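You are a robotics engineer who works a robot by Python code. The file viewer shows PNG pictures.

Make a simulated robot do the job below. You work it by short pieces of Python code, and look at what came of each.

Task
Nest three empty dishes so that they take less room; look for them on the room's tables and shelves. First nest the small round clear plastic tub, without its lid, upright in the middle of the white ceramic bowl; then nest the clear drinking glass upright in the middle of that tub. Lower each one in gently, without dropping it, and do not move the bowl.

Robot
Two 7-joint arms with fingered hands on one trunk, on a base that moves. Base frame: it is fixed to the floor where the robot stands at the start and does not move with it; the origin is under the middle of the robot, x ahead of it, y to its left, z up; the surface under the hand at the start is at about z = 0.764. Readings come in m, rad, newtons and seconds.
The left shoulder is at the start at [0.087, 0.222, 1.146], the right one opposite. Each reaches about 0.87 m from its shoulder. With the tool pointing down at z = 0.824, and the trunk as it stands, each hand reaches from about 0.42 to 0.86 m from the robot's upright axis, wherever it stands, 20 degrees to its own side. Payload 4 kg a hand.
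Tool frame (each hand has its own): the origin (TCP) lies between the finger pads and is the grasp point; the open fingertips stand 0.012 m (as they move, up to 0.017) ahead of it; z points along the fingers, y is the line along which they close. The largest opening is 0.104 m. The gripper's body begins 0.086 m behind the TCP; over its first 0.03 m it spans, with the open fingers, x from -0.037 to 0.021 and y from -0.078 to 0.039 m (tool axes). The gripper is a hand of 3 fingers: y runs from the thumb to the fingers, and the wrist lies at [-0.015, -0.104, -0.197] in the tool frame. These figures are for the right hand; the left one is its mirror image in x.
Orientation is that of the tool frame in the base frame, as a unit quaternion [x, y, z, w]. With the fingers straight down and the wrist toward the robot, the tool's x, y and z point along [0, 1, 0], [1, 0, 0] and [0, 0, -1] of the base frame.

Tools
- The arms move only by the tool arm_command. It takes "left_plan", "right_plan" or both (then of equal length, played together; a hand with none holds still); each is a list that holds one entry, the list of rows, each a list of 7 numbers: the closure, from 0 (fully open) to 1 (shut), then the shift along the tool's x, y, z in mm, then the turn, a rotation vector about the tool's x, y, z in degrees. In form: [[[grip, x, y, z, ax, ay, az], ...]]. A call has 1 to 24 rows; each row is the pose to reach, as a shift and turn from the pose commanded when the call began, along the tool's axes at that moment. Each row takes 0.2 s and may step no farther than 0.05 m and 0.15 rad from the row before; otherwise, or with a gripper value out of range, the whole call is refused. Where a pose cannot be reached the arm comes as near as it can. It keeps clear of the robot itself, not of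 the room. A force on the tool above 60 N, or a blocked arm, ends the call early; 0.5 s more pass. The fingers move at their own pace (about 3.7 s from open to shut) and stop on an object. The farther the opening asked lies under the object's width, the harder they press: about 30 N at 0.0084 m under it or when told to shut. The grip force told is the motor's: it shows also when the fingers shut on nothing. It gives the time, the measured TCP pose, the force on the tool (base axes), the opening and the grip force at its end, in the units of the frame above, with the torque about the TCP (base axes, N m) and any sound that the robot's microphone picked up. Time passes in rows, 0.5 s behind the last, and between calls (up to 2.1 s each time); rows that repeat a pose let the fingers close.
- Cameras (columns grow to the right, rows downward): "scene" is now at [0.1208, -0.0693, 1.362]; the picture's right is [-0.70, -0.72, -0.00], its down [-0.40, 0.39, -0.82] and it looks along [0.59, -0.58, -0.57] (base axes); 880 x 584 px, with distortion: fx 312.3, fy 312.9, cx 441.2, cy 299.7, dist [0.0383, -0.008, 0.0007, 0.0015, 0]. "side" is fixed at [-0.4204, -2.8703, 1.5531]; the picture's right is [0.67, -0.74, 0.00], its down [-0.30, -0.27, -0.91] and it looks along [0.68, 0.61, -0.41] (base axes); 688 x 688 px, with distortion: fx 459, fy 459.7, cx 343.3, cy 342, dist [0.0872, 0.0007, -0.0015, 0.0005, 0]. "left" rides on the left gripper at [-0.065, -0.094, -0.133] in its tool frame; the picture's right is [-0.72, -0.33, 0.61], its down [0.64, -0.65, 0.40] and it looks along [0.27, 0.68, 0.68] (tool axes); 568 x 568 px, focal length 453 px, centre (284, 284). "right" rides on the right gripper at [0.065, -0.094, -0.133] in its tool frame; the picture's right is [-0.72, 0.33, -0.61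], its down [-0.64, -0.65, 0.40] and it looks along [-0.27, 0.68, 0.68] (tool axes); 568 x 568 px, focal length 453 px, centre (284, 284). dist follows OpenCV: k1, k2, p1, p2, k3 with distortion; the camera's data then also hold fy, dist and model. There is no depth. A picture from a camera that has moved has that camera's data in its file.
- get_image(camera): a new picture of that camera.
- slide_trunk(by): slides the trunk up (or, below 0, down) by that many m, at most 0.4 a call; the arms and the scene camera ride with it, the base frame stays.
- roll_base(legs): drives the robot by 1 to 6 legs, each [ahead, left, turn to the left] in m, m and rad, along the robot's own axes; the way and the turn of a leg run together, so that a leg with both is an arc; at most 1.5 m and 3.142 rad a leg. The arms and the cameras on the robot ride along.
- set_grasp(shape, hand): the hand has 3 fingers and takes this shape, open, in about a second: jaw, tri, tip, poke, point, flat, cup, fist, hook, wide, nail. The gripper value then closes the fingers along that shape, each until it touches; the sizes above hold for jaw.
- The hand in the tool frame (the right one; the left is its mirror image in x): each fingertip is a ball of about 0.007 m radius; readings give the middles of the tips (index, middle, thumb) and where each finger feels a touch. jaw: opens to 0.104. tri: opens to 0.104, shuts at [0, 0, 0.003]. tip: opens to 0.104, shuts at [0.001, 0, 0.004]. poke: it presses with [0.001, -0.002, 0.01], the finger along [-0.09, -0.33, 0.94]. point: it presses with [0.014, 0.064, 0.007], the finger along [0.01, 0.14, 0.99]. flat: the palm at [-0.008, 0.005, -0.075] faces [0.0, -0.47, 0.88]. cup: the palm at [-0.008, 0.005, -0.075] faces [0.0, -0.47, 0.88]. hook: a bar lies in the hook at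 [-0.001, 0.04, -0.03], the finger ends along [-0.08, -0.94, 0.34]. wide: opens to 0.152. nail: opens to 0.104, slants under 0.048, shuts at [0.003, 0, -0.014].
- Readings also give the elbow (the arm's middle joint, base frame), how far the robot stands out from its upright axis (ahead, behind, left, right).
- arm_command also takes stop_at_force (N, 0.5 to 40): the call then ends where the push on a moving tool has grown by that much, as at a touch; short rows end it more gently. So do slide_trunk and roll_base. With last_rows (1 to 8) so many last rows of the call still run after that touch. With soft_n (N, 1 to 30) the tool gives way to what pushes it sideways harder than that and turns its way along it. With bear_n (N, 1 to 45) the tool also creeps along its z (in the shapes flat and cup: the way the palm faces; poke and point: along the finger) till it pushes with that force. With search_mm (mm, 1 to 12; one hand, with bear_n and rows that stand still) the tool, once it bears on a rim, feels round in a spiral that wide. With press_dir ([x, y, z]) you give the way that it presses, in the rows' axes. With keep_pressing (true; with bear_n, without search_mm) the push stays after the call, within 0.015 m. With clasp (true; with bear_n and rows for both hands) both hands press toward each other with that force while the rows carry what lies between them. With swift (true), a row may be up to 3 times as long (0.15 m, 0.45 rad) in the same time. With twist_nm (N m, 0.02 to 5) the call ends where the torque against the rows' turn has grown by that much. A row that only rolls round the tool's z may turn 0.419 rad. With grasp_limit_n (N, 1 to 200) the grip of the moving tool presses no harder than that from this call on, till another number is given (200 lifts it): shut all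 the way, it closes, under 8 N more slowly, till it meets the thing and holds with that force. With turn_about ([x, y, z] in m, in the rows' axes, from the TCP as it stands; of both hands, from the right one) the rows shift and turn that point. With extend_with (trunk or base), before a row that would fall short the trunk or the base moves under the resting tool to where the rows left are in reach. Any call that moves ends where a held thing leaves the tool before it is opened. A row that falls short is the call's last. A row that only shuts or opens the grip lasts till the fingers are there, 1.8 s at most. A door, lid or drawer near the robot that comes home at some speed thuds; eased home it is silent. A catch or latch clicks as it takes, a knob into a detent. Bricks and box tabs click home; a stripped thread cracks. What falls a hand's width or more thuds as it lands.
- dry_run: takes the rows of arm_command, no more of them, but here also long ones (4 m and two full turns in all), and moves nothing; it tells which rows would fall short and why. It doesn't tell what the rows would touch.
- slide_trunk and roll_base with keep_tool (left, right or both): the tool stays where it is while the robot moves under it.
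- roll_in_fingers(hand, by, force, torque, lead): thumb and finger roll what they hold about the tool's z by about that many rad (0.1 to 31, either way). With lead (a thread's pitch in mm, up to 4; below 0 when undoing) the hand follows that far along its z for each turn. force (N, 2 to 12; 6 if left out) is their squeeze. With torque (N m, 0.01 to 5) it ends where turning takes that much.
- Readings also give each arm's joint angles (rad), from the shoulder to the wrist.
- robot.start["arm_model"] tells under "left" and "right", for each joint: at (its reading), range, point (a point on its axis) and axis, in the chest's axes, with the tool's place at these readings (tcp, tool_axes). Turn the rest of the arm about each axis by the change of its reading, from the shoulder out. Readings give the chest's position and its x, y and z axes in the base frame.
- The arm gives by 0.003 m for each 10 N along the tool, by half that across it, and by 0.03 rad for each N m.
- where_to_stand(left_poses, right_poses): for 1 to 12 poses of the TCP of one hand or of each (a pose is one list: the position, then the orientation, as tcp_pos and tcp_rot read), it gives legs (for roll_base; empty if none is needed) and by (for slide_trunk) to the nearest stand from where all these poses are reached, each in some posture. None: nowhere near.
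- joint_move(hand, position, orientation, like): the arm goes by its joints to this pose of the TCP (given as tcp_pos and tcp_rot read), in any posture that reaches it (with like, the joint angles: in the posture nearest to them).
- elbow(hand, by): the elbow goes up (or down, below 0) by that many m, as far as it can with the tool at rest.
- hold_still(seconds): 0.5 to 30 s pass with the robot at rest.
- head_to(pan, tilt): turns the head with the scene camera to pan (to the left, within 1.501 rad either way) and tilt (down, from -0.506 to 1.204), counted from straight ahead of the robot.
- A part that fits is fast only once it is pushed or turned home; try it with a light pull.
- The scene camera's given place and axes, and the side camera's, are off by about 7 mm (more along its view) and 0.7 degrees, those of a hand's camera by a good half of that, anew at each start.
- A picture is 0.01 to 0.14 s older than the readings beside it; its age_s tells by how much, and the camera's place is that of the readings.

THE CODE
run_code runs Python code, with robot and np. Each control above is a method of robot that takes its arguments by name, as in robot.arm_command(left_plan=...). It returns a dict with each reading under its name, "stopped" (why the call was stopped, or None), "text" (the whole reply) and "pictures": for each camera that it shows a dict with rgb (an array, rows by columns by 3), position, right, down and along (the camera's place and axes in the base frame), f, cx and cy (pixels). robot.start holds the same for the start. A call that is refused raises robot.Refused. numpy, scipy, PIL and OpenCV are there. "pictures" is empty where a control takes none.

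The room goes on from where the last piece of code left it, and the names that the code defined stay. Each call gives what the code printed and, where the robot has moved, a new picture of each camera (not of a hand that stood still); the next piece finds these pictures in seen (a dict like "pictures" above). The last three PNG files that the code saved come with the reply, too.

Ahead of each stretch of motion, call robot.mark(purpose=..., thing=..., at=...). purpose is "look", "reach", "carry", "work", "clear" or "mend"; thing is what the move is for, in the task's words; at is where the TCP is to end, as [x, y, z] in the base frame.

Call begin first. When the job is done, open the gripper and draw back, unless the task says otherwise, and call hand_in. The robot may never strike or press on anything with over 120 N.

Request:
begin()

```text
The code runs in /workdir/runs/start0.
time_s: 0.0
left_tcp_pos: [0.6106, 0.0245, 1.0112]
left_tcp_rot: [0.707, 0.707, 0.0, -0.001]
left_contact_force: [0.8, 0.8, 0.0]
left_torque: [0.0, -0.04, -0.01]
left_width: 0.1037
left_gripper_force: 0.0
left_shape: jaw
left_fingertips: [[-0.0061, 0.0582, 0.0034], [0.0113, 0.0591, 0.0034], [0.0003, -0.0587, 0.0028]]
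left_joint angles: [0.958, 0.131, -0.304, 1.735, 0.171, -1.977, 0.597]
left_elbow: [0.3621, 0.2079, 0.9769]
right_tcp_pos: [0.3835, -0.4758, 1.0532]
right_tcp_rot: [0.707, 0.708, 0.0, 0.0]
right_contact_force: [-0.5, 0.0, -0.6]
right_torque: [0.0, 0.0, -0.01]
right_width: 0.1036
right_gripper_force: 0.0
right_shape: jaw
right_fingertips: [[0.006, 0.0573, 0.0023], [-0.0107, 0.0592, 0.004], [0.0003, -0.0586, 0.002]]
right_joint angles: [-0.461, 1.293, 0.963, 2.14, 1.487, -1.494, 0.239]
right_elbow: [0.009, -0.5367, 1.0832]
trunk travel left (down, up): [-0.553, 0.387]
robot x, y, heading: [0.002, 0.003, 0.0]
stands out: [0.687, 0.305, 0.296, 0.599]
chest position: [0.0015, -0.0023, 1.1377]
chest axes: [[1.0, 0.0, -0.002], [0.0, 1.0, 0.002], [0.002, -0.002, 1.0]]
head pan, tilt: [-0.773, 0.597]
at 0 s; pictures: scene, right, left, side
```

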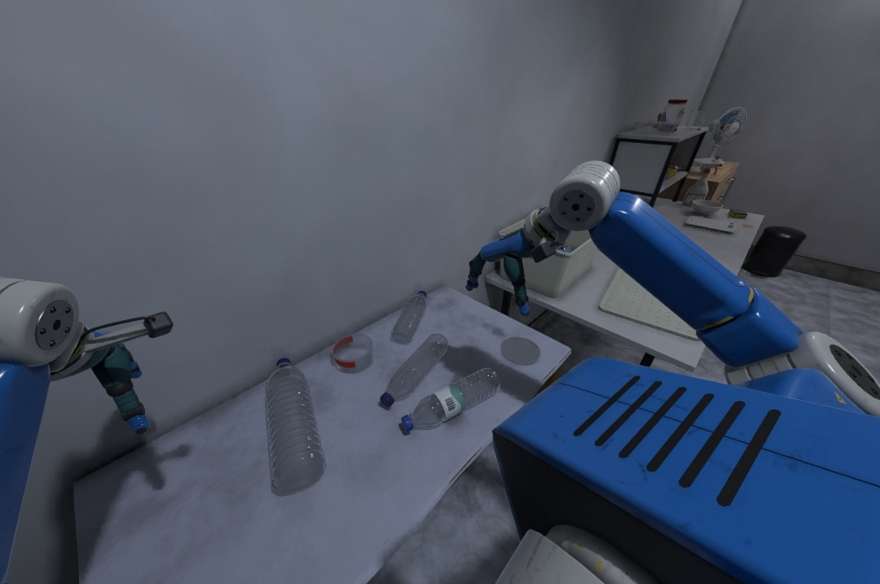

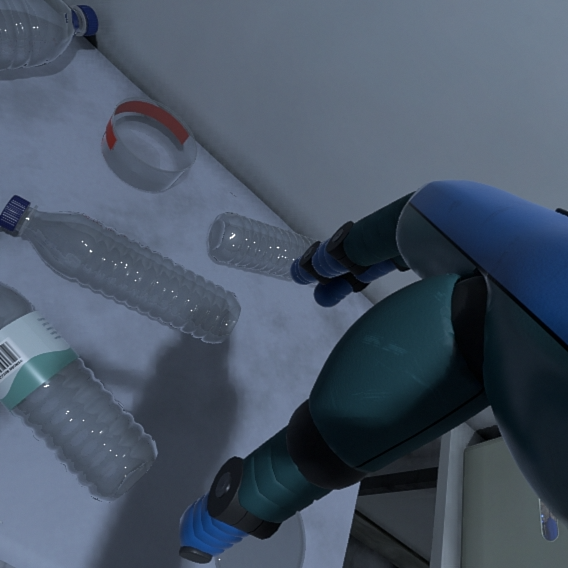

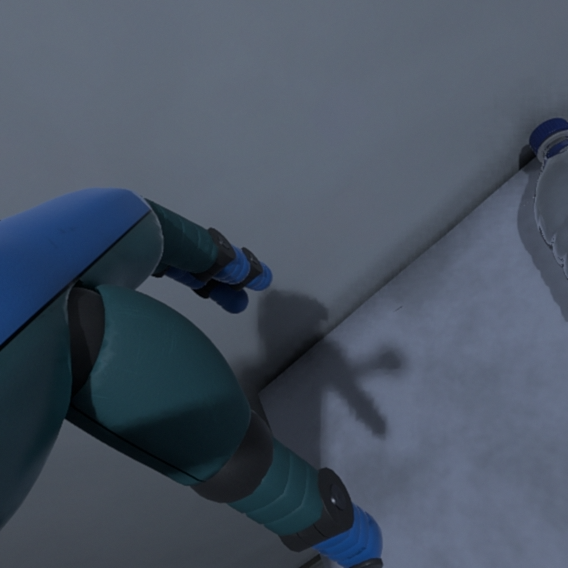

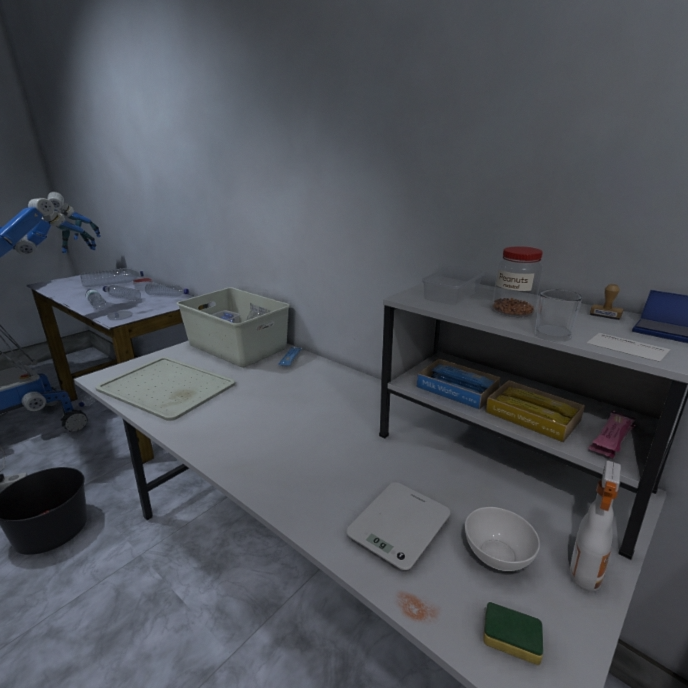

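```python
import cv2, json
from PIL import Image
S=robot.start
print(S.keys())
for k,v in S['pictures'].items():
    print(k,{a:(b if a!='rgb' else b.shape) for a,b in v.items()})
print(json.dumps(S['arm_model'],default=str))
def crop(p,box,scale,name,gain=1.0):
    im=p['rgb'] if isinstance(p,dict) else p
    x0,y0,x1,y1=box
    c=np.clip(im[y0:y1,x0:x1].astype(float)*gain,0,255).astype(np.uint8)
    c=cv2.resize(c,None,fx=scale,fy=scale,interpolation=cv2.INTER_CUBIC)
    Image.fromarray(c).save(name)
P=S['pictures']
crop(P['side'],(380,220,688,400),4,'a.png',1.6)
crop(P['scene'],(250,270,580,510),4,'b.png',1.6)
crop(P['scene'],(580,70,820,290),5,'c.png',1.8)
```

```text
dict_keys(['stopped', 'text', 'time_s', 'left_tcp_pos', 'left_tcp_rot', 'left_contact_force', 'left_torque', 'left_width', 'left_gripper_force', 'left_shape', 'left_fingertips', 'left_joint angles', 'left_elbow', 'right_tcp_pos', 'right_tcp_rot', 'right_contact_force', 'right_torque', 'right_width', 'right_gripper_force', 'right_shape', 'right_fingertips', 'right_joint angles', 'right_elbow', 'trunk travel left (down, up)', 'robot x, y, heading', 'stands out', 'chest position', 'chest axes', 'head pan, tilt', 'pictures', 'arm_model'])
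scene {'position': array([ 0.1208, -0.0693,  1.362 ]), 'right': array([-6.979e-01, -7.162e-01, -1.000e-04]), 'down': array([-0.4047,  0.3944, -0.825 ]), 'along': array([ 0.591 , -0.5757, -0.5651]), 'f': 312.3, 'cx': 441.2, 'cy': 299.7, 'fy': 312.9, 'dist': array([ 0.0383, -0.008 ,  0.0007,  0.0015,  0.    ]), 'model': 'radial', 'age_s': 0.047, 'rgb': (584, 880, 3)}
right {'position': array([ 0.2884, -0.4105,  1.1864]), 'right': array([ 0.3265, -0.7207,  0.6116]), 'down': array([-0.6538, -0.6394, -0.4044]), 'along': array([ 0.6825, -0.2678, -0.68  ]), 'f': 452.9, 'cx': 284.0, 'cy': 284.0, 'age_s': 0.042, 'rgb': (568, 568, 3)}
left {'position': array([ 0.5175, -0.041 ,  1.1445]), 'right': array([-0.3276, -0.7178, -0.6143]), 'down': array([-0.6523,  0.6422, -0.4025]), 'along': array([ 0.6835,  0.2689, -0.6786]), 'f': 452.9, 'cx': 284.0, 'cy': 284.0, 'age_s': 0.021, 'rgb': (568, 568, 3)}
side {'position': array([-0.4204, -2.8703,  1.5531]), 'right': array([ 0.6695, -0.7428,  0.    ]), 'down': array([-0.3027, -0.2728, -0.9132]), 'along': array([ 0.6784,  0.6114, -0.4074]), 'f': 459.0, 'cx': 343.3, 'cy': 342.0, 'fy': 459.7, 'dist': array([ 0.0872,  0.0007, -0.0015,  0.0005,  0.    ]), 'model': 'radial', 'age_s': 0.037, 'rgb': (688, 688, 3)}
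{"left": {"at": [0.95906, 0.1309, -0.30439, 1.73468, 0.17087, -1.97728, 0.59708], "range": [[-1.15192, 2.96706], [-0.40143, 2.56563], [-2.56563, 2.56563], [0.03491, 2.51327], [-2.86234, 2.86234], [-2.00713, 2.00713], [-3.00197, 3.00197]], "point": [[0.0678, 0.1573, 0.0007], [0.0847, 0.2247, 0.009], [0.1623, 0.2252, -0.0476], [0.3584, 0.2108, -0.1588], [0.4224, 0.1558, -0.0935], [0.5022, 0.0439, 0.0752], [0.5354, 0.0438, 0.0314]], "axis": [[0.0006, -0.9559, -0.2936], [0.5728, -0.2403, 0.7837], [-0.8081, -0.0054, 0.589], [-0.3027, -0.854, -0.4231], [-0.3667, 0.5141, -0.7754], [-0.448, -0.828, -0.3372], [-0.604, 0.0022, 0.797]], "slides": [false, false, false, false, false, false, false], "tcp": [0.6072, 0.0283, -0.1217], "tool_axes": [[-0.0002, 1.0, -0.0029], [1.0, 0.0002, 0.0028], [0.0028, -0.0029, -1.0]]}, "right": {"at": [-0.46129, 1.29311, 0.96395, 2.13908, 1.48632, -1.49365, 0.23859], "range": [[-1.15192, 2.96706], [-0.40143, 2.56563], [-2.56563, 2.56563], [0.03491, 2.51327], [-2.86234, 2.86234], [-2.00713, 2.00713], [-3.00197, 3.00197]], "point": [[0.0678, -0.1527, 0.0013], [0.0586, -0.222, 0.0035], [0.0353, -0.3128, -0.0175], [0.0054, -0.5341, -0.0519], [0.0962, -0.5388, 0.0039], [0.2743, -0.4869, 0.1176], [0.3075, -0.487, 0.0738]], "axis": [[-0.0006, -0.9547, 0.2975], [-0.8963, 0.1324, 0.4232], [-0.2427, -0.9452, -0.2182], [-0.5246, -0.0614, 0.8491], [0.8184, 0.2385, 0.5228], [0.1895, -0.9709, 0.1463], [0.6039, -0.0023, -0.797]], "slides": [false, false, false, false, false, false, false], "tcp": [0.3793, -0.4724, -0.0794], "tool_axes": [[-0.0011, 1.0, -0.0037], [1.0, 0.0011, 0.0026], [0.0026, -0.0037, -1.0]]}}
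at 0 s; pictures: a.png, b.png, c.png
```

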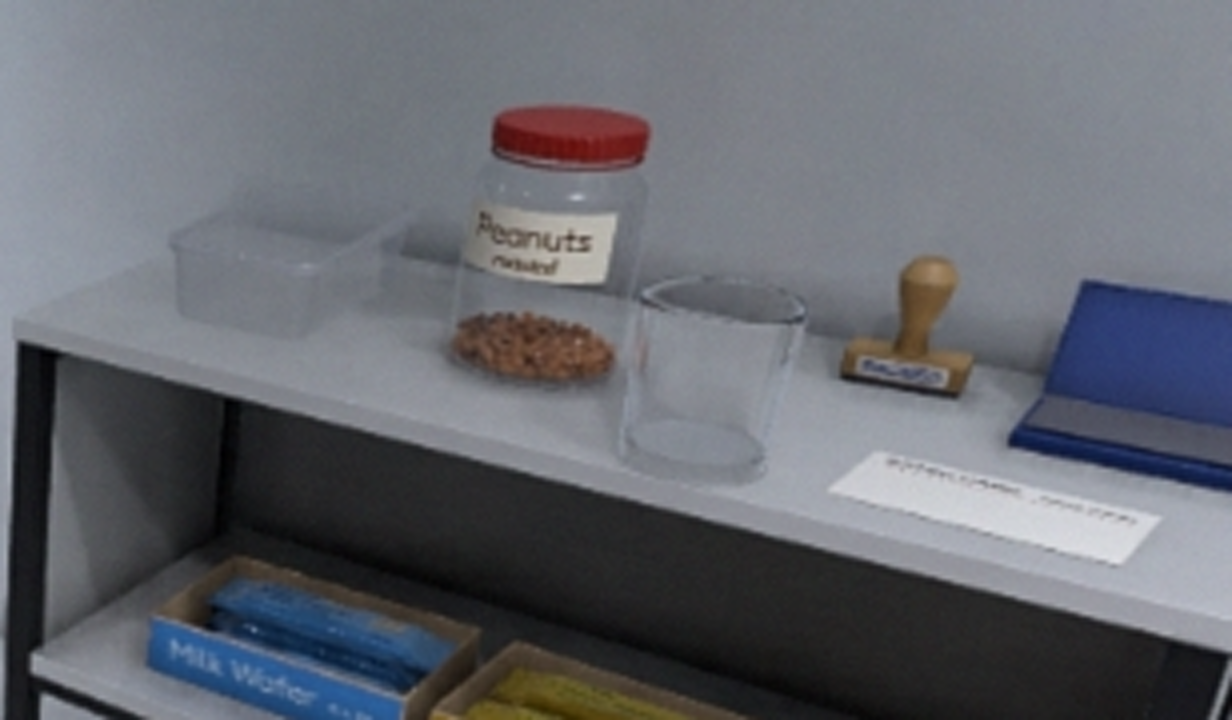

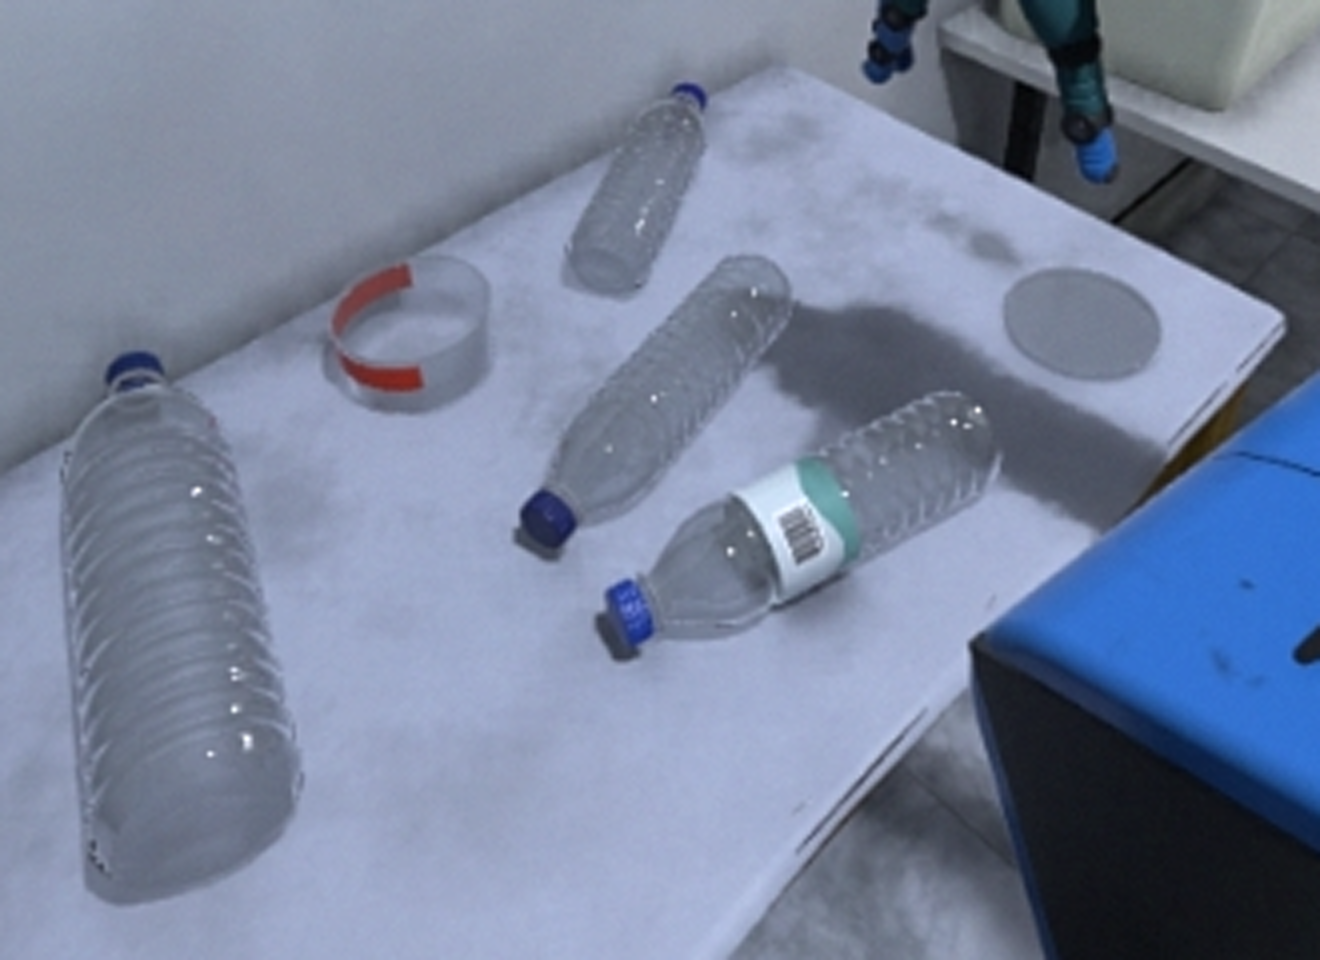

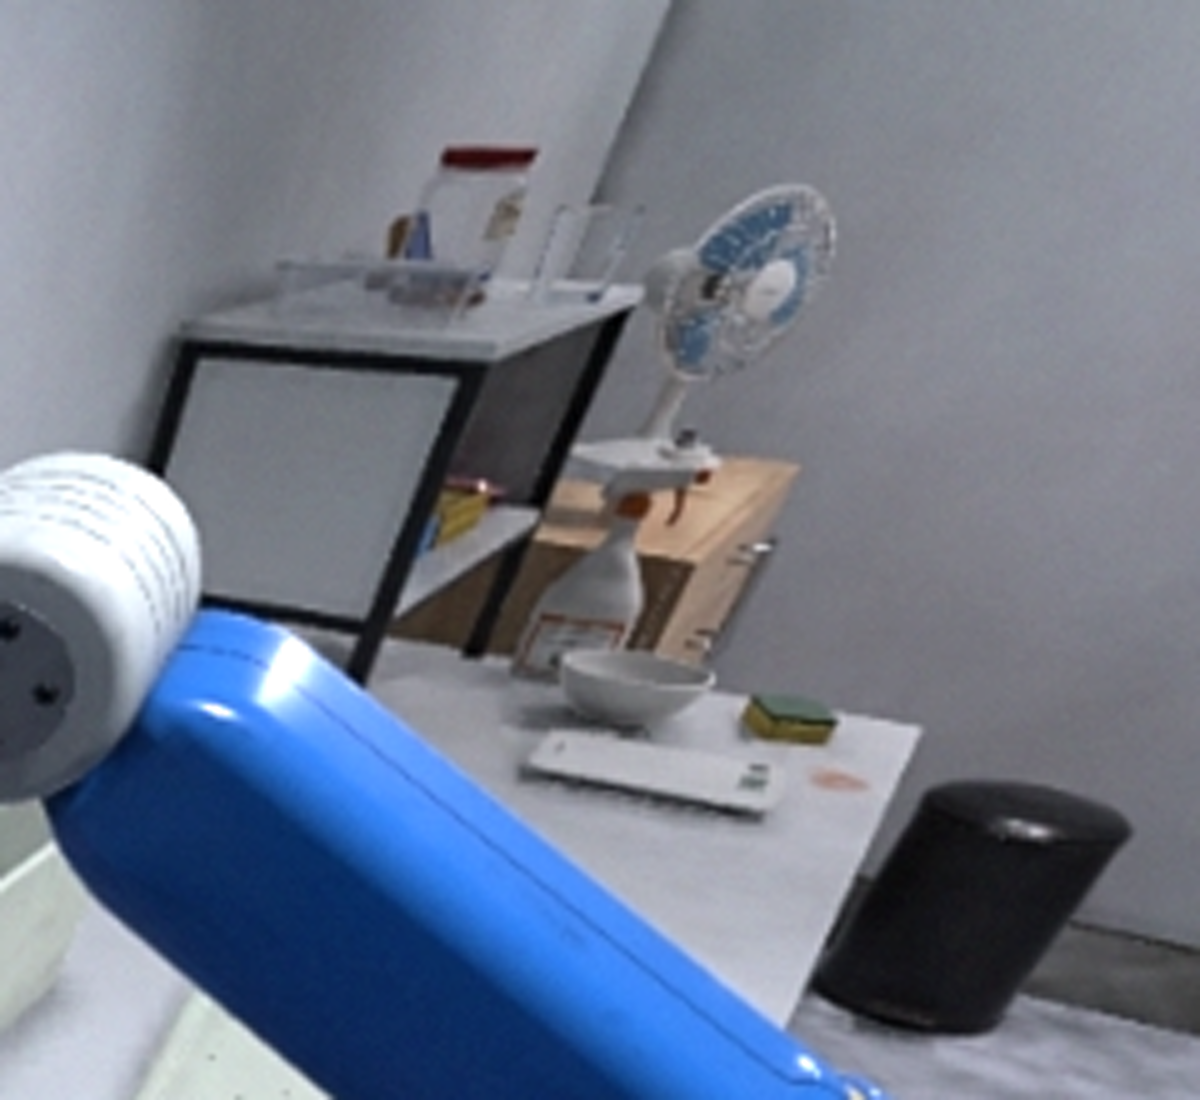

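```python
from scipy.spatial.transform import Rotation as R, Slerp
from scipy.optimize import least_squares
np.set_printoptions(precision=4,suppress=True)
def Kd(p):
    K=np.array([[p['f'],0,p['cx']],[0,p.get('fy',p['f']),p['cy']],[0,0,1.]])
    d=np.array(p.get('dist',np.zeros(5)),float)
    return K,d
def Rc(p):
    M=np.array([p['right'],p['down'],p['along']],float).T
    u,s,vt=np.linalg.svd(M); return u@vt
def ray(p,uv):
    K,d=Kd(p)
    n=cv2.undistortPointsIter(np.array([[uv]],float),K,d,None,None,(cv2.TERM_CRITERIA_COUNT|cv2.TERM_CRITERIA_EPS,100,1e-9))[0,0]
    v=Rc(p)@np.array([n[0],n[1],1]); return v/np.linalg.norm(v)
def onz(p,uv,z):
    v=ray(p,uv);o=np.array(p['position']); return o+v*(z-o[2])/v[2]
def proj(p,X):
    X=np.atleast_2d(np.array(X,float));K,d=Kd(p)
    Xc=(X-np.array(p['position']))@Rc(p)
    return cv2.projectPoints(Xc,np.zeros(3),np.zeros(3),K,d)[0][:,0]
def tri(obs):
    A=np.zeros((3,3));b=np.zeros(3)
    for p,uv in obs:
        v=ray(p,uv);M=np.eye(3)-np.outer(v,v);A+=M;b+=M@np.array(p['position'])
    X=np.linalg.solve(A,b)
    return X,[np.round(proj(p,X)[0]-uv,1) for p,uv in obs]
def gcrop(p,box,scale,name,gain=1.0,step=10,curves=[],gamma=1.0,auto=False):
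    im=p['rgb'];x0,y0,x1,y1=box
    c=im[y0:y1,x0:x1].astype(float)
    if auto:
        lo,hi=np.percentile(c,0.5),np.percentile(c,99.5); c=(c-lo)/(hi-lo)*255
    c=np.clip(c*gain,0,255).astype(np.uint8)
    c=cv2.resize(c,None,fx=scale,fy=scale,interpolation=cv2.INTER_CUBIC).copy()
    if step:
        for x in range((x0//step+1)*step,x1,step):
            X=int((x-x0+.5)*scale);cv2.line(c,(X,0),(X,8),(255,255,0),1);cv2.putText(c,str(x),(X-12,20),0,0.4,(255,255,0),1)
        for y in range((y0//step+1)*step,y1,step):
            Y=int((y-y0+.5)*scale);cv2.line(c,(0,Y),(8,Y),(255,255,0),1);cv2.putText(c,str(y),(10,Y+4),0,0.4,(255,255,0),1)
    for cu in curves:
        for u,v in proj(p,cu):
            cv2.circle(c,(int((u-x0+.5)*scale),int((v-y0+.5)*scale)),1,(0,255,0),-1)
    if name: Image.fromarray(c).save(name)
    return c
def circ(c,r,n=48):
    t=np.linspace(0,2*np.pi,n,endpoint=False)
    return np.array(c)+np.c_[r*np.cos(t),r*np.sin(t),0*t]
def avg(cam,n=6):
    ps=[robot.get_image(camera=cam)['pictures'][cam] for i in range(n)]
    p=dict(ps[-1]);p['rgb']=np.mean([q['rgb'].astype(float) for q in ps],0);return p
A0={c:avg(c) for c in ['scene','right','side']}
gcrop(A0['right'],(85,80,215,210),8,'a.png',auto=True)
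gcrop(A0['scene'],(320,322,385,385),16,'b.png',auto=True)
gcrop(A0['side'],(0,180,260,600),3,'c.png',gain=1.8,step=20)
print(robot.get_image(camera='scene')['text'])
```

```text
taken
at 0 s; pictures: a.png, b.png, c.png
```

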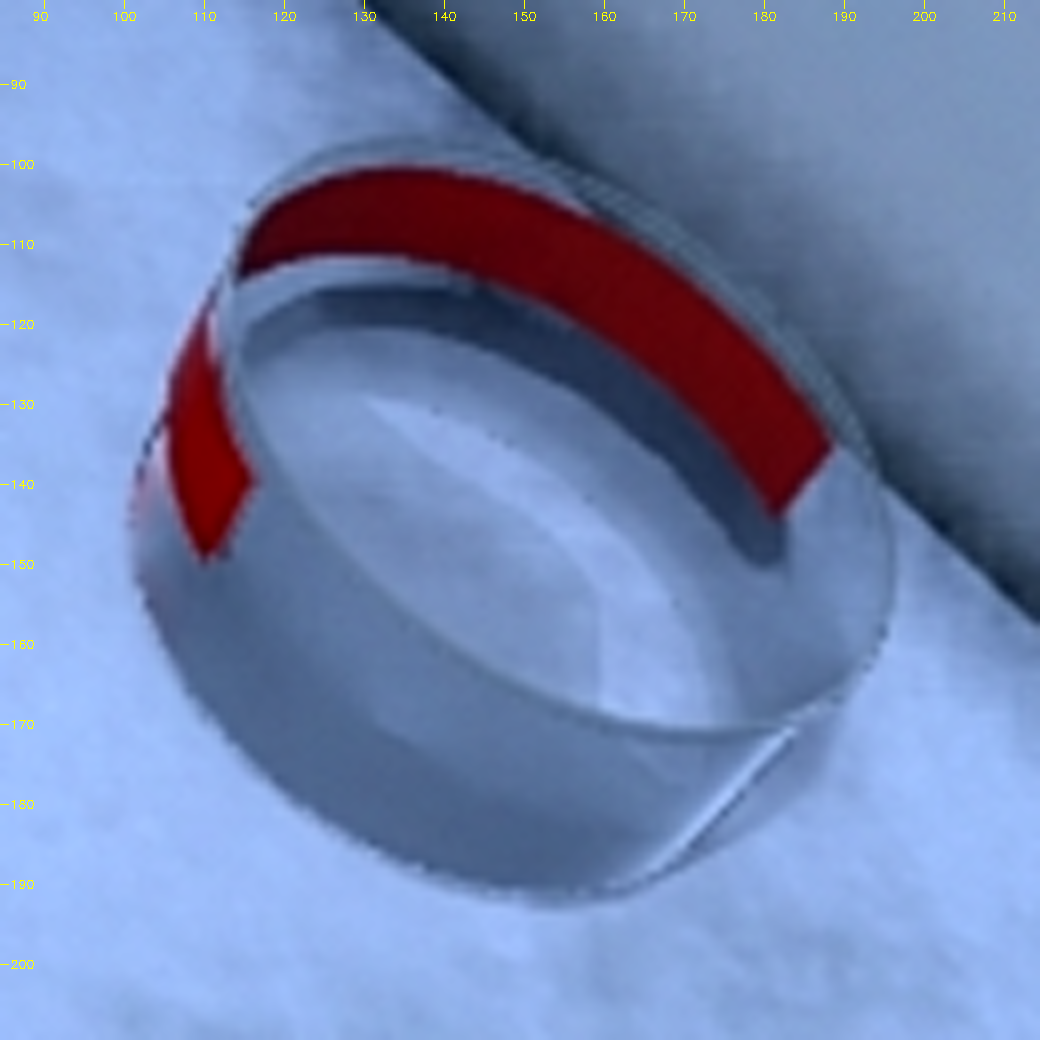

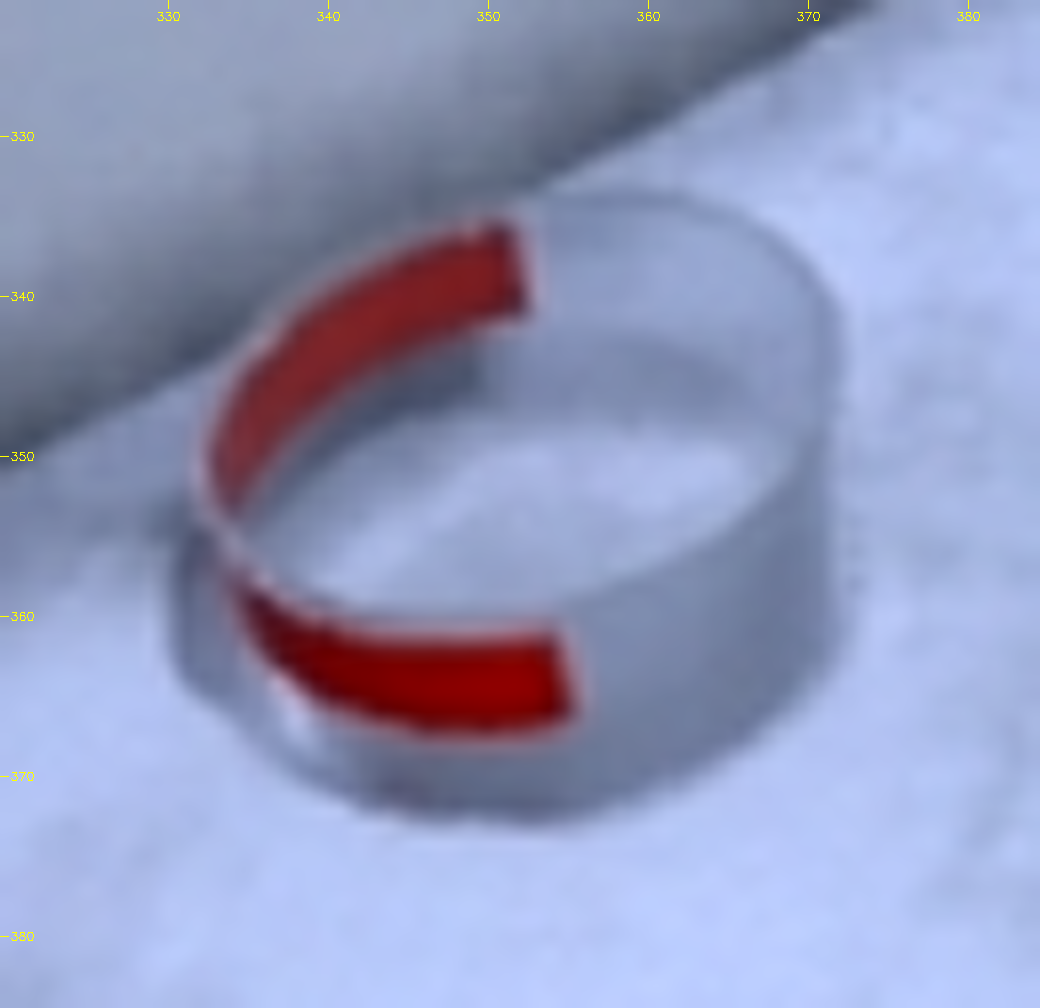

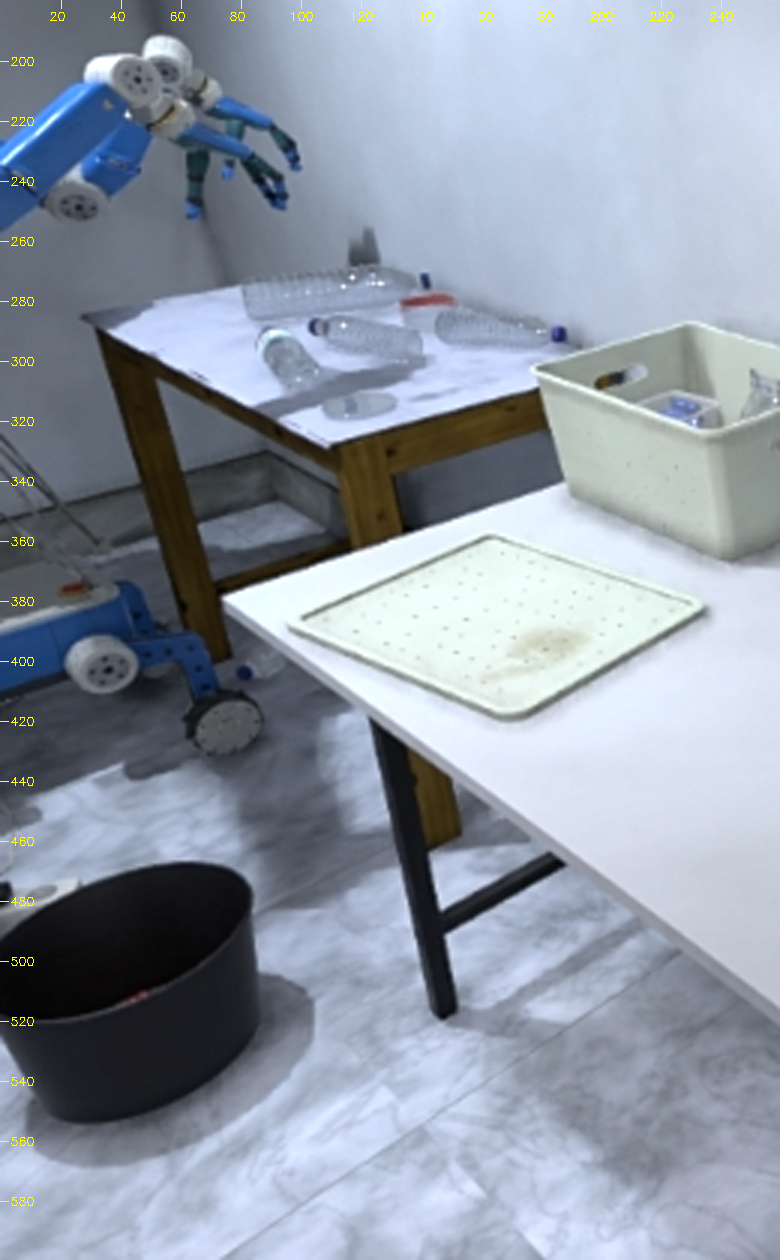

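```python
def uc(pts,x0,y0,s): return np.array(pts,float)/s+np.array([x0,y0])-.5
pr,ps,pd=A0['right'],A0['scene'],A0['side']
a=uc([(835,445),(780,520),(257,480),(208,565)],85,80,8);b=uc([(515,218),(530,315),(560,630),(577,718)],320,322,16)
for u,v in zip(a,b): print(tri([(pr,u),(ps,v)]))
rimr=uc([(420,140),(320,160),(250,210),(245,420),(300,520),(400,620),(500,685),(600,722),(700,738),(780,728),(850,690),(893,600),(893,530),(850,420),(760,300),(650,210),(540,158)],85,80,8)
rims=uc([(640,192),(740,212),(810,270),(843,350),(810,450),(720,535),(600,590),(450,615),(330,600),(240,555),(197,470),(240,360),(350,265),(500,205)],320,322,16)
def fitc(p,pts,z):
    X=np.array([onz(p,u,z) for u in pts])[:,:2]
    r=least_squares(lambda q:np.linalg.norm(X-q[:2],axis=1)-q[2],[*X.mean(0),.05])
    return r.x,np.round(np.std(r.fun),4)
for z in (0.795,0.80,0.805,0.81,0.815): print(z,fitc(pr,rimr,z),fitc(ps,rims,z))
botr=uc([(135,560),(170,660),(260,770),(380,860),(480,897),(560,908),(640,890)],85,80,8)
print('bot',fitc(pr,botr,0.764))
print('table1',[onz(ps,u,0.764) for u in [(446,286),(571,349),(74,482),(370,581),(490,443)]])
print('wall edge r',[onz(pr,u,0.764) for u in [(132,80),(215,158)]])
print('side table1',[onz(pd,u,0.764) for u in [(27,286),(111,328)]])
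print('long table corners',tri([(pd,(74,379)),(ps,(694,367))]),tri([(pd,(111,328)),(ps,(571,349))]))
print('bowl',tri([(pd,(502,535)),(ps,(707.4,203.5))]))
print('glass top',tri([(pd,(560.5,295)),(ps,(700,112))]),'bot',tri([(pd,(553,333)),(ps,(693,130))]))
print('jar top',tri([(pd,(522.5,251)),(ps,(678,100))]))
print('bin',[onz(pd,u,0.0) for u in [(30,554),(85,525),(10,545)]])
print('legs',[onz(pd,u,0.0) for u in [(148,519),(148,461),(75,430),(0,480),(25,476)]])
print('far bin',onz(ps,(765,276),0),'far wall',onz(ps,(800,272),0),onz(ps,(879,290),0))
```

```text
(array([ 0.7741, -0.3552,  0.7877]), [array([-1.3,  1.2]), array([-0.3, -0.7])])
(array([ 0.7763, -0.355 ,  0.765 ]), [array([-1.7,  1.6]), array([-0.4, -1. ])])
(array([ 0.68  , -0.3072,  0.7891]), [array([-1. ,  1.1]), array([-0.3, -0.6])])
(array([ 0.6805, -0.3071,  0.769 ]), [array([-0.9,  1. ]), array([-0.3, -0.5])])
0.795 (array([ 0.7286, -0.3305,  0.0536]), np.float64(0.0006)) (array([ 0.7224, -0.3289,  0.0507]), np.float64(0.0008))
0.8 (array([ 0.723 , -0.3315,  0.0529]), np.float64(0.0006)) (array([ 0.7171, -0.3266,  0.0503]), np.float64(0.0008))
0.805 (array([ 0.7174, -0.3325,  0.0522]), np.float64(0.0006)) (array([ 0.7118, -0.3243,  0.0498]), np.float64(0.0008))
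0.81 (array([ 0.7117, -0.3336,  0.0515]), np.float64(0.0006)) (array([ 0.7065, -0.322 ,  0.0494]), np.float64(0.0008))
0.815 (array([ 0.7061, -0.3346,  0.0508]), np.float64(0.0006)) (array([ 0.7011, -0.3197,  0.0489]), np.float64(0.0008))
bot (array([ 0.711 , -0.3351,  0.0482]), np.float64(0.0004))
table1 [array([ 0.7968, -0.7521,  0.764 ]), array([ 0.328 , -0.7666,  0.764 ]), array([0.794 , 0.1974, 0.764 ]), array([ 0.3032, -0.1021,  0.764 ]), array([ 0.3116, -0.3924,  0.764 ])]
wall edge r [array([ 0.8096, -0.2531,  0.764 ]), array([ 0.8093, -0.3978,  0.764 ])]
side table1 [array([0.2864, 0.1074, 0.764 ]), array([ 0.3165, -0.8222,  0.764 ])]
long table corners (array([ 0.0763, -1.0363,  0.6864]), [array([ 1.1, -0.5]), array([1.4, 1. ])]) (array([ 0.3318, -0.7829,  0.7493]), [array([ 0.2, -0.2]), array([0.3, 0.4])])
bowl (array([ 0.3878, -2.6115,  0.7373]), [array([-0.8,  1.5]), array([-0.3, -0.5])])
glass top (array([ 0.6087, -2.572 ,  1.2203]), [array([-1.8,  5.8]), array([ 0.3, -2.6])]) bot (array([ 0.6075, -2.5729,  1.1318]), [array([-1.9,  5.5]), array([ 0. , -2.4])])
jar top (array([ 0.7032, -2.4407,  1.2803]), [array([-1.3,  5.3]), array([ 0.4, -2.7])])
bin [array([-0.2076, -1.    ,  0.    ]), array([-0.0139, -1.0077,  0.    ]), array([-0.2428, -0.889 ,  0.    ])]
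legs [array([ 0.1731, -1.1797,  0.    ]), array([ 0.3615, -0.8012,  0.    ]), array([ 0.2301, -0.2294,  0.    ]), array([-0.1545, -0.4048,  0.    ]), array([-0.0719, -0.4611,  0.    ])]
far bin [-0.0906 -3.6419  0.    ] far wall [-0.2796 -3.9307  0.    ] [-0.7101 -3.9678  0.    ]
at 0 s; pictures: none, as the robot has not moved
```

```python
gcrop(pd,(450,490,555,585),10,'a.png',auto=True)
gcrop(pd,(520,278,595,350),14,'b.png',auto=True)
gcrop(ps,(680,188,735,228),18,'c.png',auto=True)
```

```text
at 0 s; pictures: a.png, b.png, c.png
```

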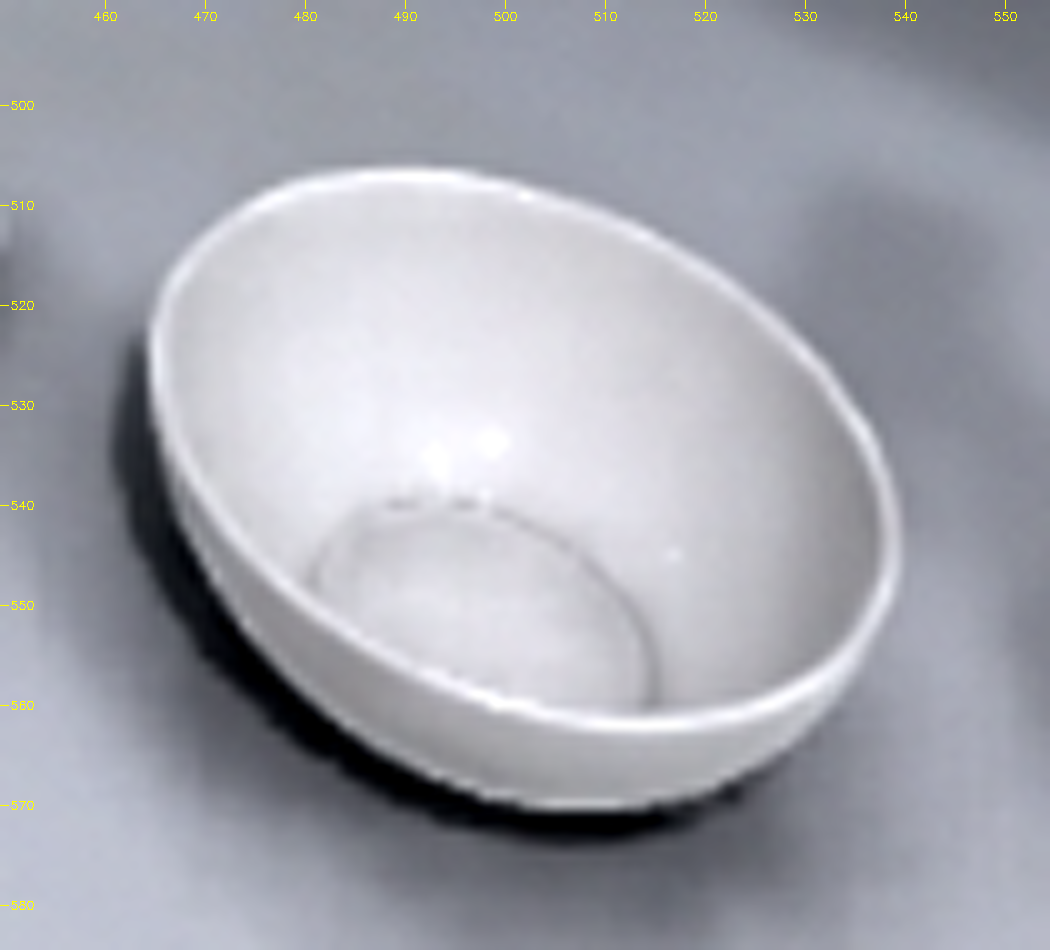

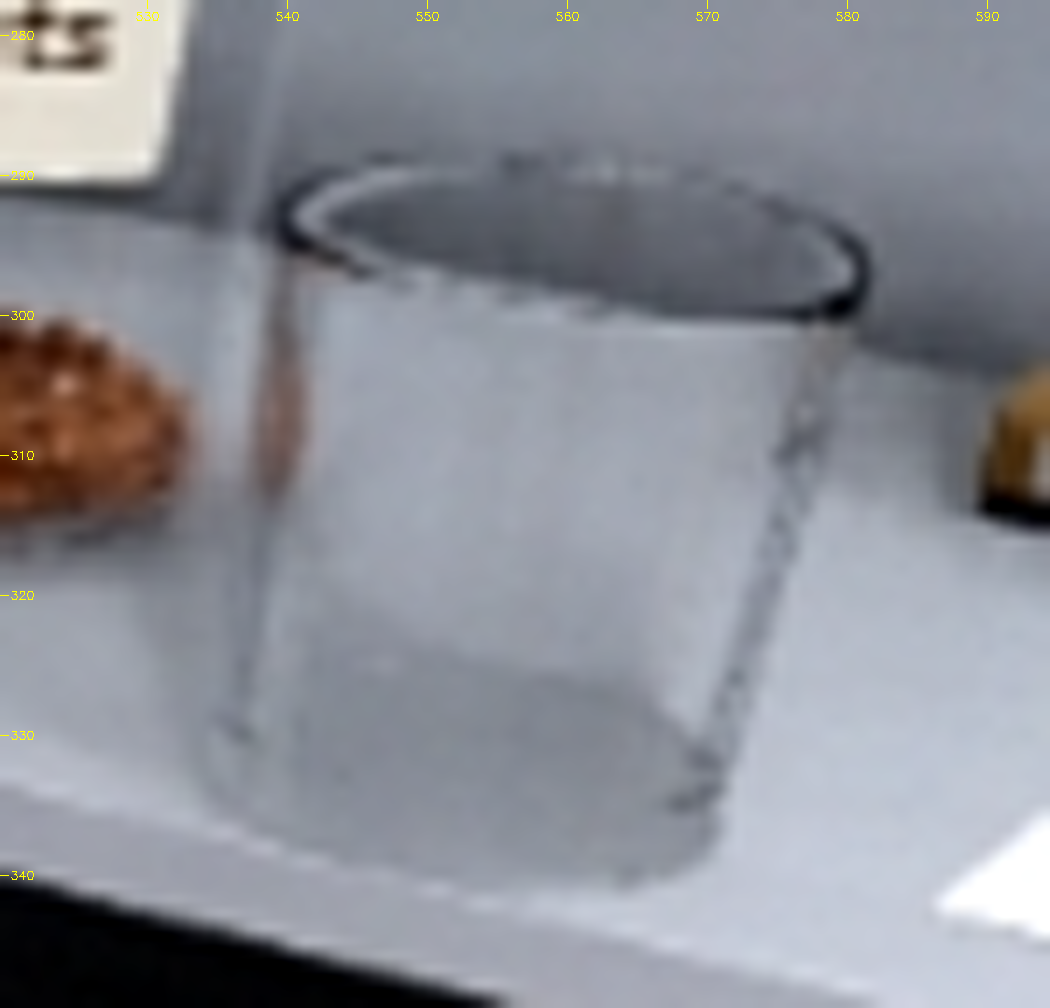

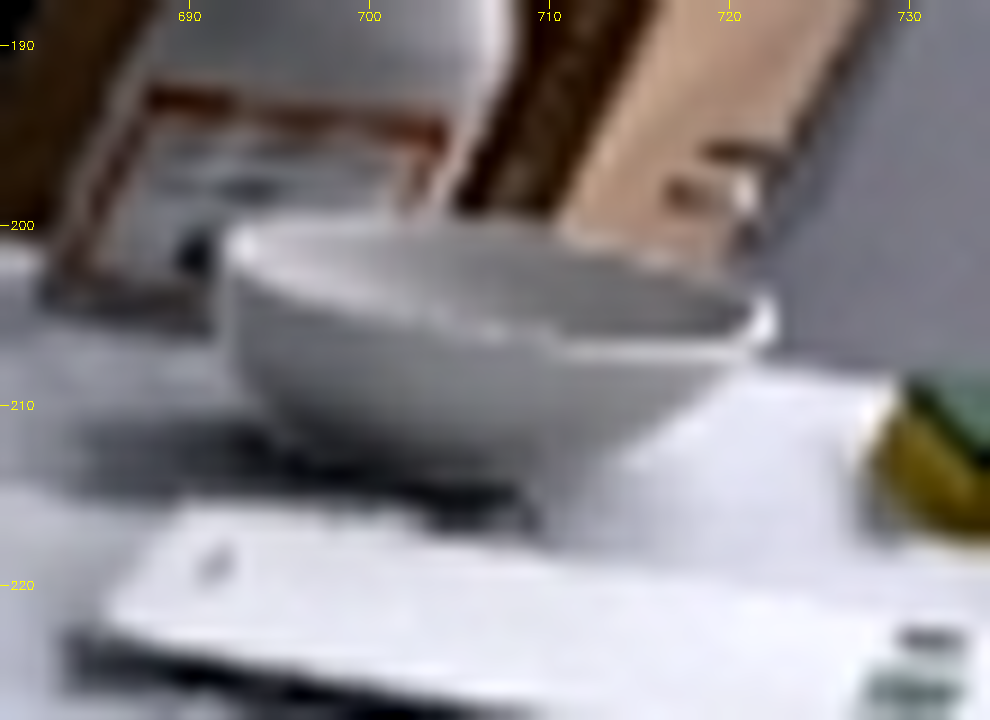

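```python
bowl_d=uc([(420,175),(300,187),(210,245),(160,330),(165,420),(220,530),(320,617),(430,680),(540,712),(650,724),(760,708),(850,648),(892,560),(875,450),(790,335),(660,245),(530,195)],450,490,10)
bowlbot_d=uc([(313,580),(345,525),(400,503),(470,503),(560,540),(620,595),(650,650),(655,695)],450,490,10)
for z in (0.735,0.745,0.755): print(z,fitc(pd,bowl_d,z))
for z in (0.68,0.685,0.69,0.695,0.70): print('b',z,fitc(pd,bowlbot_d,z))
gl_d=uc([(277,225),(320,178),(400,158),(520,153),(640,158),(760,188),(840,222),(872,275),(840,318),(720,328),(580,315),(400,290),(310,262)],520,278,14)
for z in (1.21,1.22,1.23,1.24): print('g',z,fitc(pd,gl_d,z))
glb_d=uc([(222,770),(270,825),(380,868),(500,888),(620,886),(690,865),(720,820)],520,278,14)
for z in (1.12,1.13,1.14,1.15): print('gb',z,fitc(pd,glb_d,z))
print('shelf top corners',[onz(pd,u,1.135) for u in [(383.5,299),(687,372),(420,283)]])
print('long table',[onz(pd,u,0.686) for u in [(74,379),(480,687),(605,680),(664,492),(384,437),(626,557),(586,583),(513,640)]])
print('spray top',tri([(pd,(612,466)),(ps,(705,159))]))
print('jar',fitc(pd,[(503,251),(510,247.5),(522,246.5),(536,249),(542.5,253),(535,256),(520,256),(508,254)],1.29))
```

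```text
0.735 (array([ 0.4002, -2.6056,  0.0764]), np.float64(0.0008))
0.745 (array([ 0.3902, -2.6088,  0.0754]), np.float64(0.0008))
0.755 (array([ 0.3801, -2.6121,  0.0745]), np.float64(0.0008))
b 0.68 (array([ 0.3957, -2.607 ,  0.0364]), np.float64(0.0002))
b 0.685 (array([ 0.391 , -2.6085,  0.0361]), np.float64(0.0002))
b 0.69 (array([ 0.3864, -2.61  ,  0.0359]), np.float64(0.0002))
b 0.695 (array([ 0.3817, -2.6115,  0.0357]), np.float64(0.0002))
b 0.7 (array([ 0.377 , -2.613 ,  0.0355]), np.float64(0.0002))
g 1.21 (array([ 0.6903, -2.5496,  0.0463]), np.float64(0.0023))
g 1.22 (array([ 0.6579, -2.5589,  0.045 ]), np.float64(0.0022))
g 1.23 (array([ 0.6256, -2.5683,  0.0436]), np.float64(0.0021))
g 1.24 (array([ 0.5932, -2.5776,  0.0423]), np.float64(0.0021))
gb 1.12 (array([ 0.6622, -2.559 ,  0.0375]), np.float64(0.0005))
gb 1.13 (array([ 0.6372, -2.5661,  0.0367]), np.float64(0.0005))
gb 1.14 (array([ 0.6122, -2.5733,  0.0358]), np.float64(0.0005))
gb 1.15 (array([ 0.5872, -2.5805,  0.0349]), np.float64(0.0005))
shelf top corners [array([ 0.5725, -2.1281,  1.135 ]), array([ 0.603 , -2.8142,  1.135 ]), array([ 0.7706, -2.1189,  1.135 ])]
long table [array([ 0.0723, -1.0363,  0.686 ]), array([ 0.1121, -2.7022,  0.686 ]), array([ 0.2702, -2.8489,  0.686 ]), array([ 0.8693, -2.8318,  0.686 ]), array([ 0.5627, -2.1574,  0.686 ]), array([ 0.5747, -2.8144,  0.686 ]), array([ 0.445 , -2.7723,  0.686 ]), array([ 0.2259, -2.7115,  0.686 ])]
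spray top (array([ 0.5116, -2.7571,  0.9454]), [array([ 1.4, -3.1]), array([0.3, 1.1])])
jar (array([ 0.7134, -2.4375,  0.0487]), np.float64(0.0036))
at 0 s; pictures: none, as the robot has not moved
```

```python
from scipy.interpolate import CubicSpline, PchipInterpolator
ST=dict(S)
def upd(r):
    global ST
    ST={**ST,**r}; return r
R0=R.from_matrix(np.array([[0,1,0],[1,0,0],[0,0,-1.]]).T)
def down(yaw): return R.from_euler('z',yaw,degrees=True)*R0
def pose(h='right'): return np.array(ST[h+'_tcp_pos']),R.from_quat(ST[h+'_tcp_rot'])
def torows(Ps,Rs,Gs,h='right',frm=None):
    p0,r0=frm if frm else pose(h)
    return [[float(g),*map(float,r0.inv().apply(p-p0)*1000),*map(float,(r0.inv()*r).as_rotvec(degrees=True))] for p,r,g in zip(Ps,Rs,Gs)]
def prof(n):
    t=(np.arange(n)+.5)/n; a=0.3
    v=np.minimum(1,np.minimum(t,1-t)/a); s=np.cumsum(v); return s/s[-1]
def bez(C,m=200):
    C=[np.array(c,float) for c in C];t=np.linspace(0,1,m)[:,None]
    L=[np.tile(c,(m,1)) for c in C]
    while len(L)>1: L=[(1-t)*a+t*b for a,b in zip(L[:-1],L[1:])]
    return L[0]
def path(ctrl,rot,g0,g1=None,h='right',step=0.04,astep=0.12,nmin=3):
    p0,r0=pose(h); rot=r0 if rot is None else rot; g1=g0 if g1 is None else g1
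    B=bez([p0,*ctrl]);d=np.r_[0,np.cumsum(np.linalg.norm(np.diff(B,axis=0),axis=1))]
    ang=(r0.inv()*rot).magnitude()
    n=int(max(nmin,np.ceil(max(d[-1]/step,ang/astep)/0.7)))
    assert n<=24,n
    s=prof(n);Ps=np.array([np.interp(s*d[-1],d,B[:,i]) for i in range(3)]).T
    Rs=Slerp([0,1],R.concatenate([r0,rot]))(np.clip(s,0,1))
    return torows(Ps,Rs,g0+(g1-g0)*s,h)
def show(r,h='right'):
    print('stopped',r['stopped'])
    for k,v in r.items():
        if k.startswith(h) or k in('robot x, y, heading','stands out','chest position','time_s') or (k not in S and not k.startswith(('left','right'))): print(' ',k,v)
for yaw in (-40,-25,30):
    rows=path([(0.66,-0.36,1.03),(0.722,-0.331,0.95),(0.722,-0.331,0.79)],down(yaw),0.15)
    print(yaw,len(rows),robot.dry_run(right_plan=[rows])['text'])
for yaw in (0,-15,20):
    q=list(down(yaw).as_quat())
    print(robot.where_to_stand(right_poses=[[0.39,-2.61,0.735,*q],[0.615,-2.57,1.21,*q],[0.615,-2.57,1.26,*q],[0.42,-2.6,1.24,*q]])['text'])
gcrop(ps,(455,225,575,325),9,'a.png',auto=True)
gcrop(ps,(70,300,190,445),7,'b.png',auto=True)
gcrop(pd,(20,185,110,260),12,'c.png',auto=True)
```

```text
-40 19 every row is in reach
right fingertips at the last pose, as now bent (base frame): [[0.769, -0.364, 0.789], [0.759, -0.377, 0.788], [0.676, -0.293, 0.79]]
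-25 19 every row is in reach
right fingertips at the last pose, as now bent (base frame): [[0.776, -0.35, 0.789], [0.77, -0.366, 0.788], [0.667, -0.306, 0.79]]
30 19 every row is in reach
right fingertips at the last pose, as now bent (base frame): [[0.768, -0.297, 0.789], [0.777, -0.311, 0.788], [0.67, -0.361, 0.79]]
legs: None
by: None
legs: None
by: None
legs: None
by: None
at 0 s; pictures: scene, side, a.png, b.png, c.png
```

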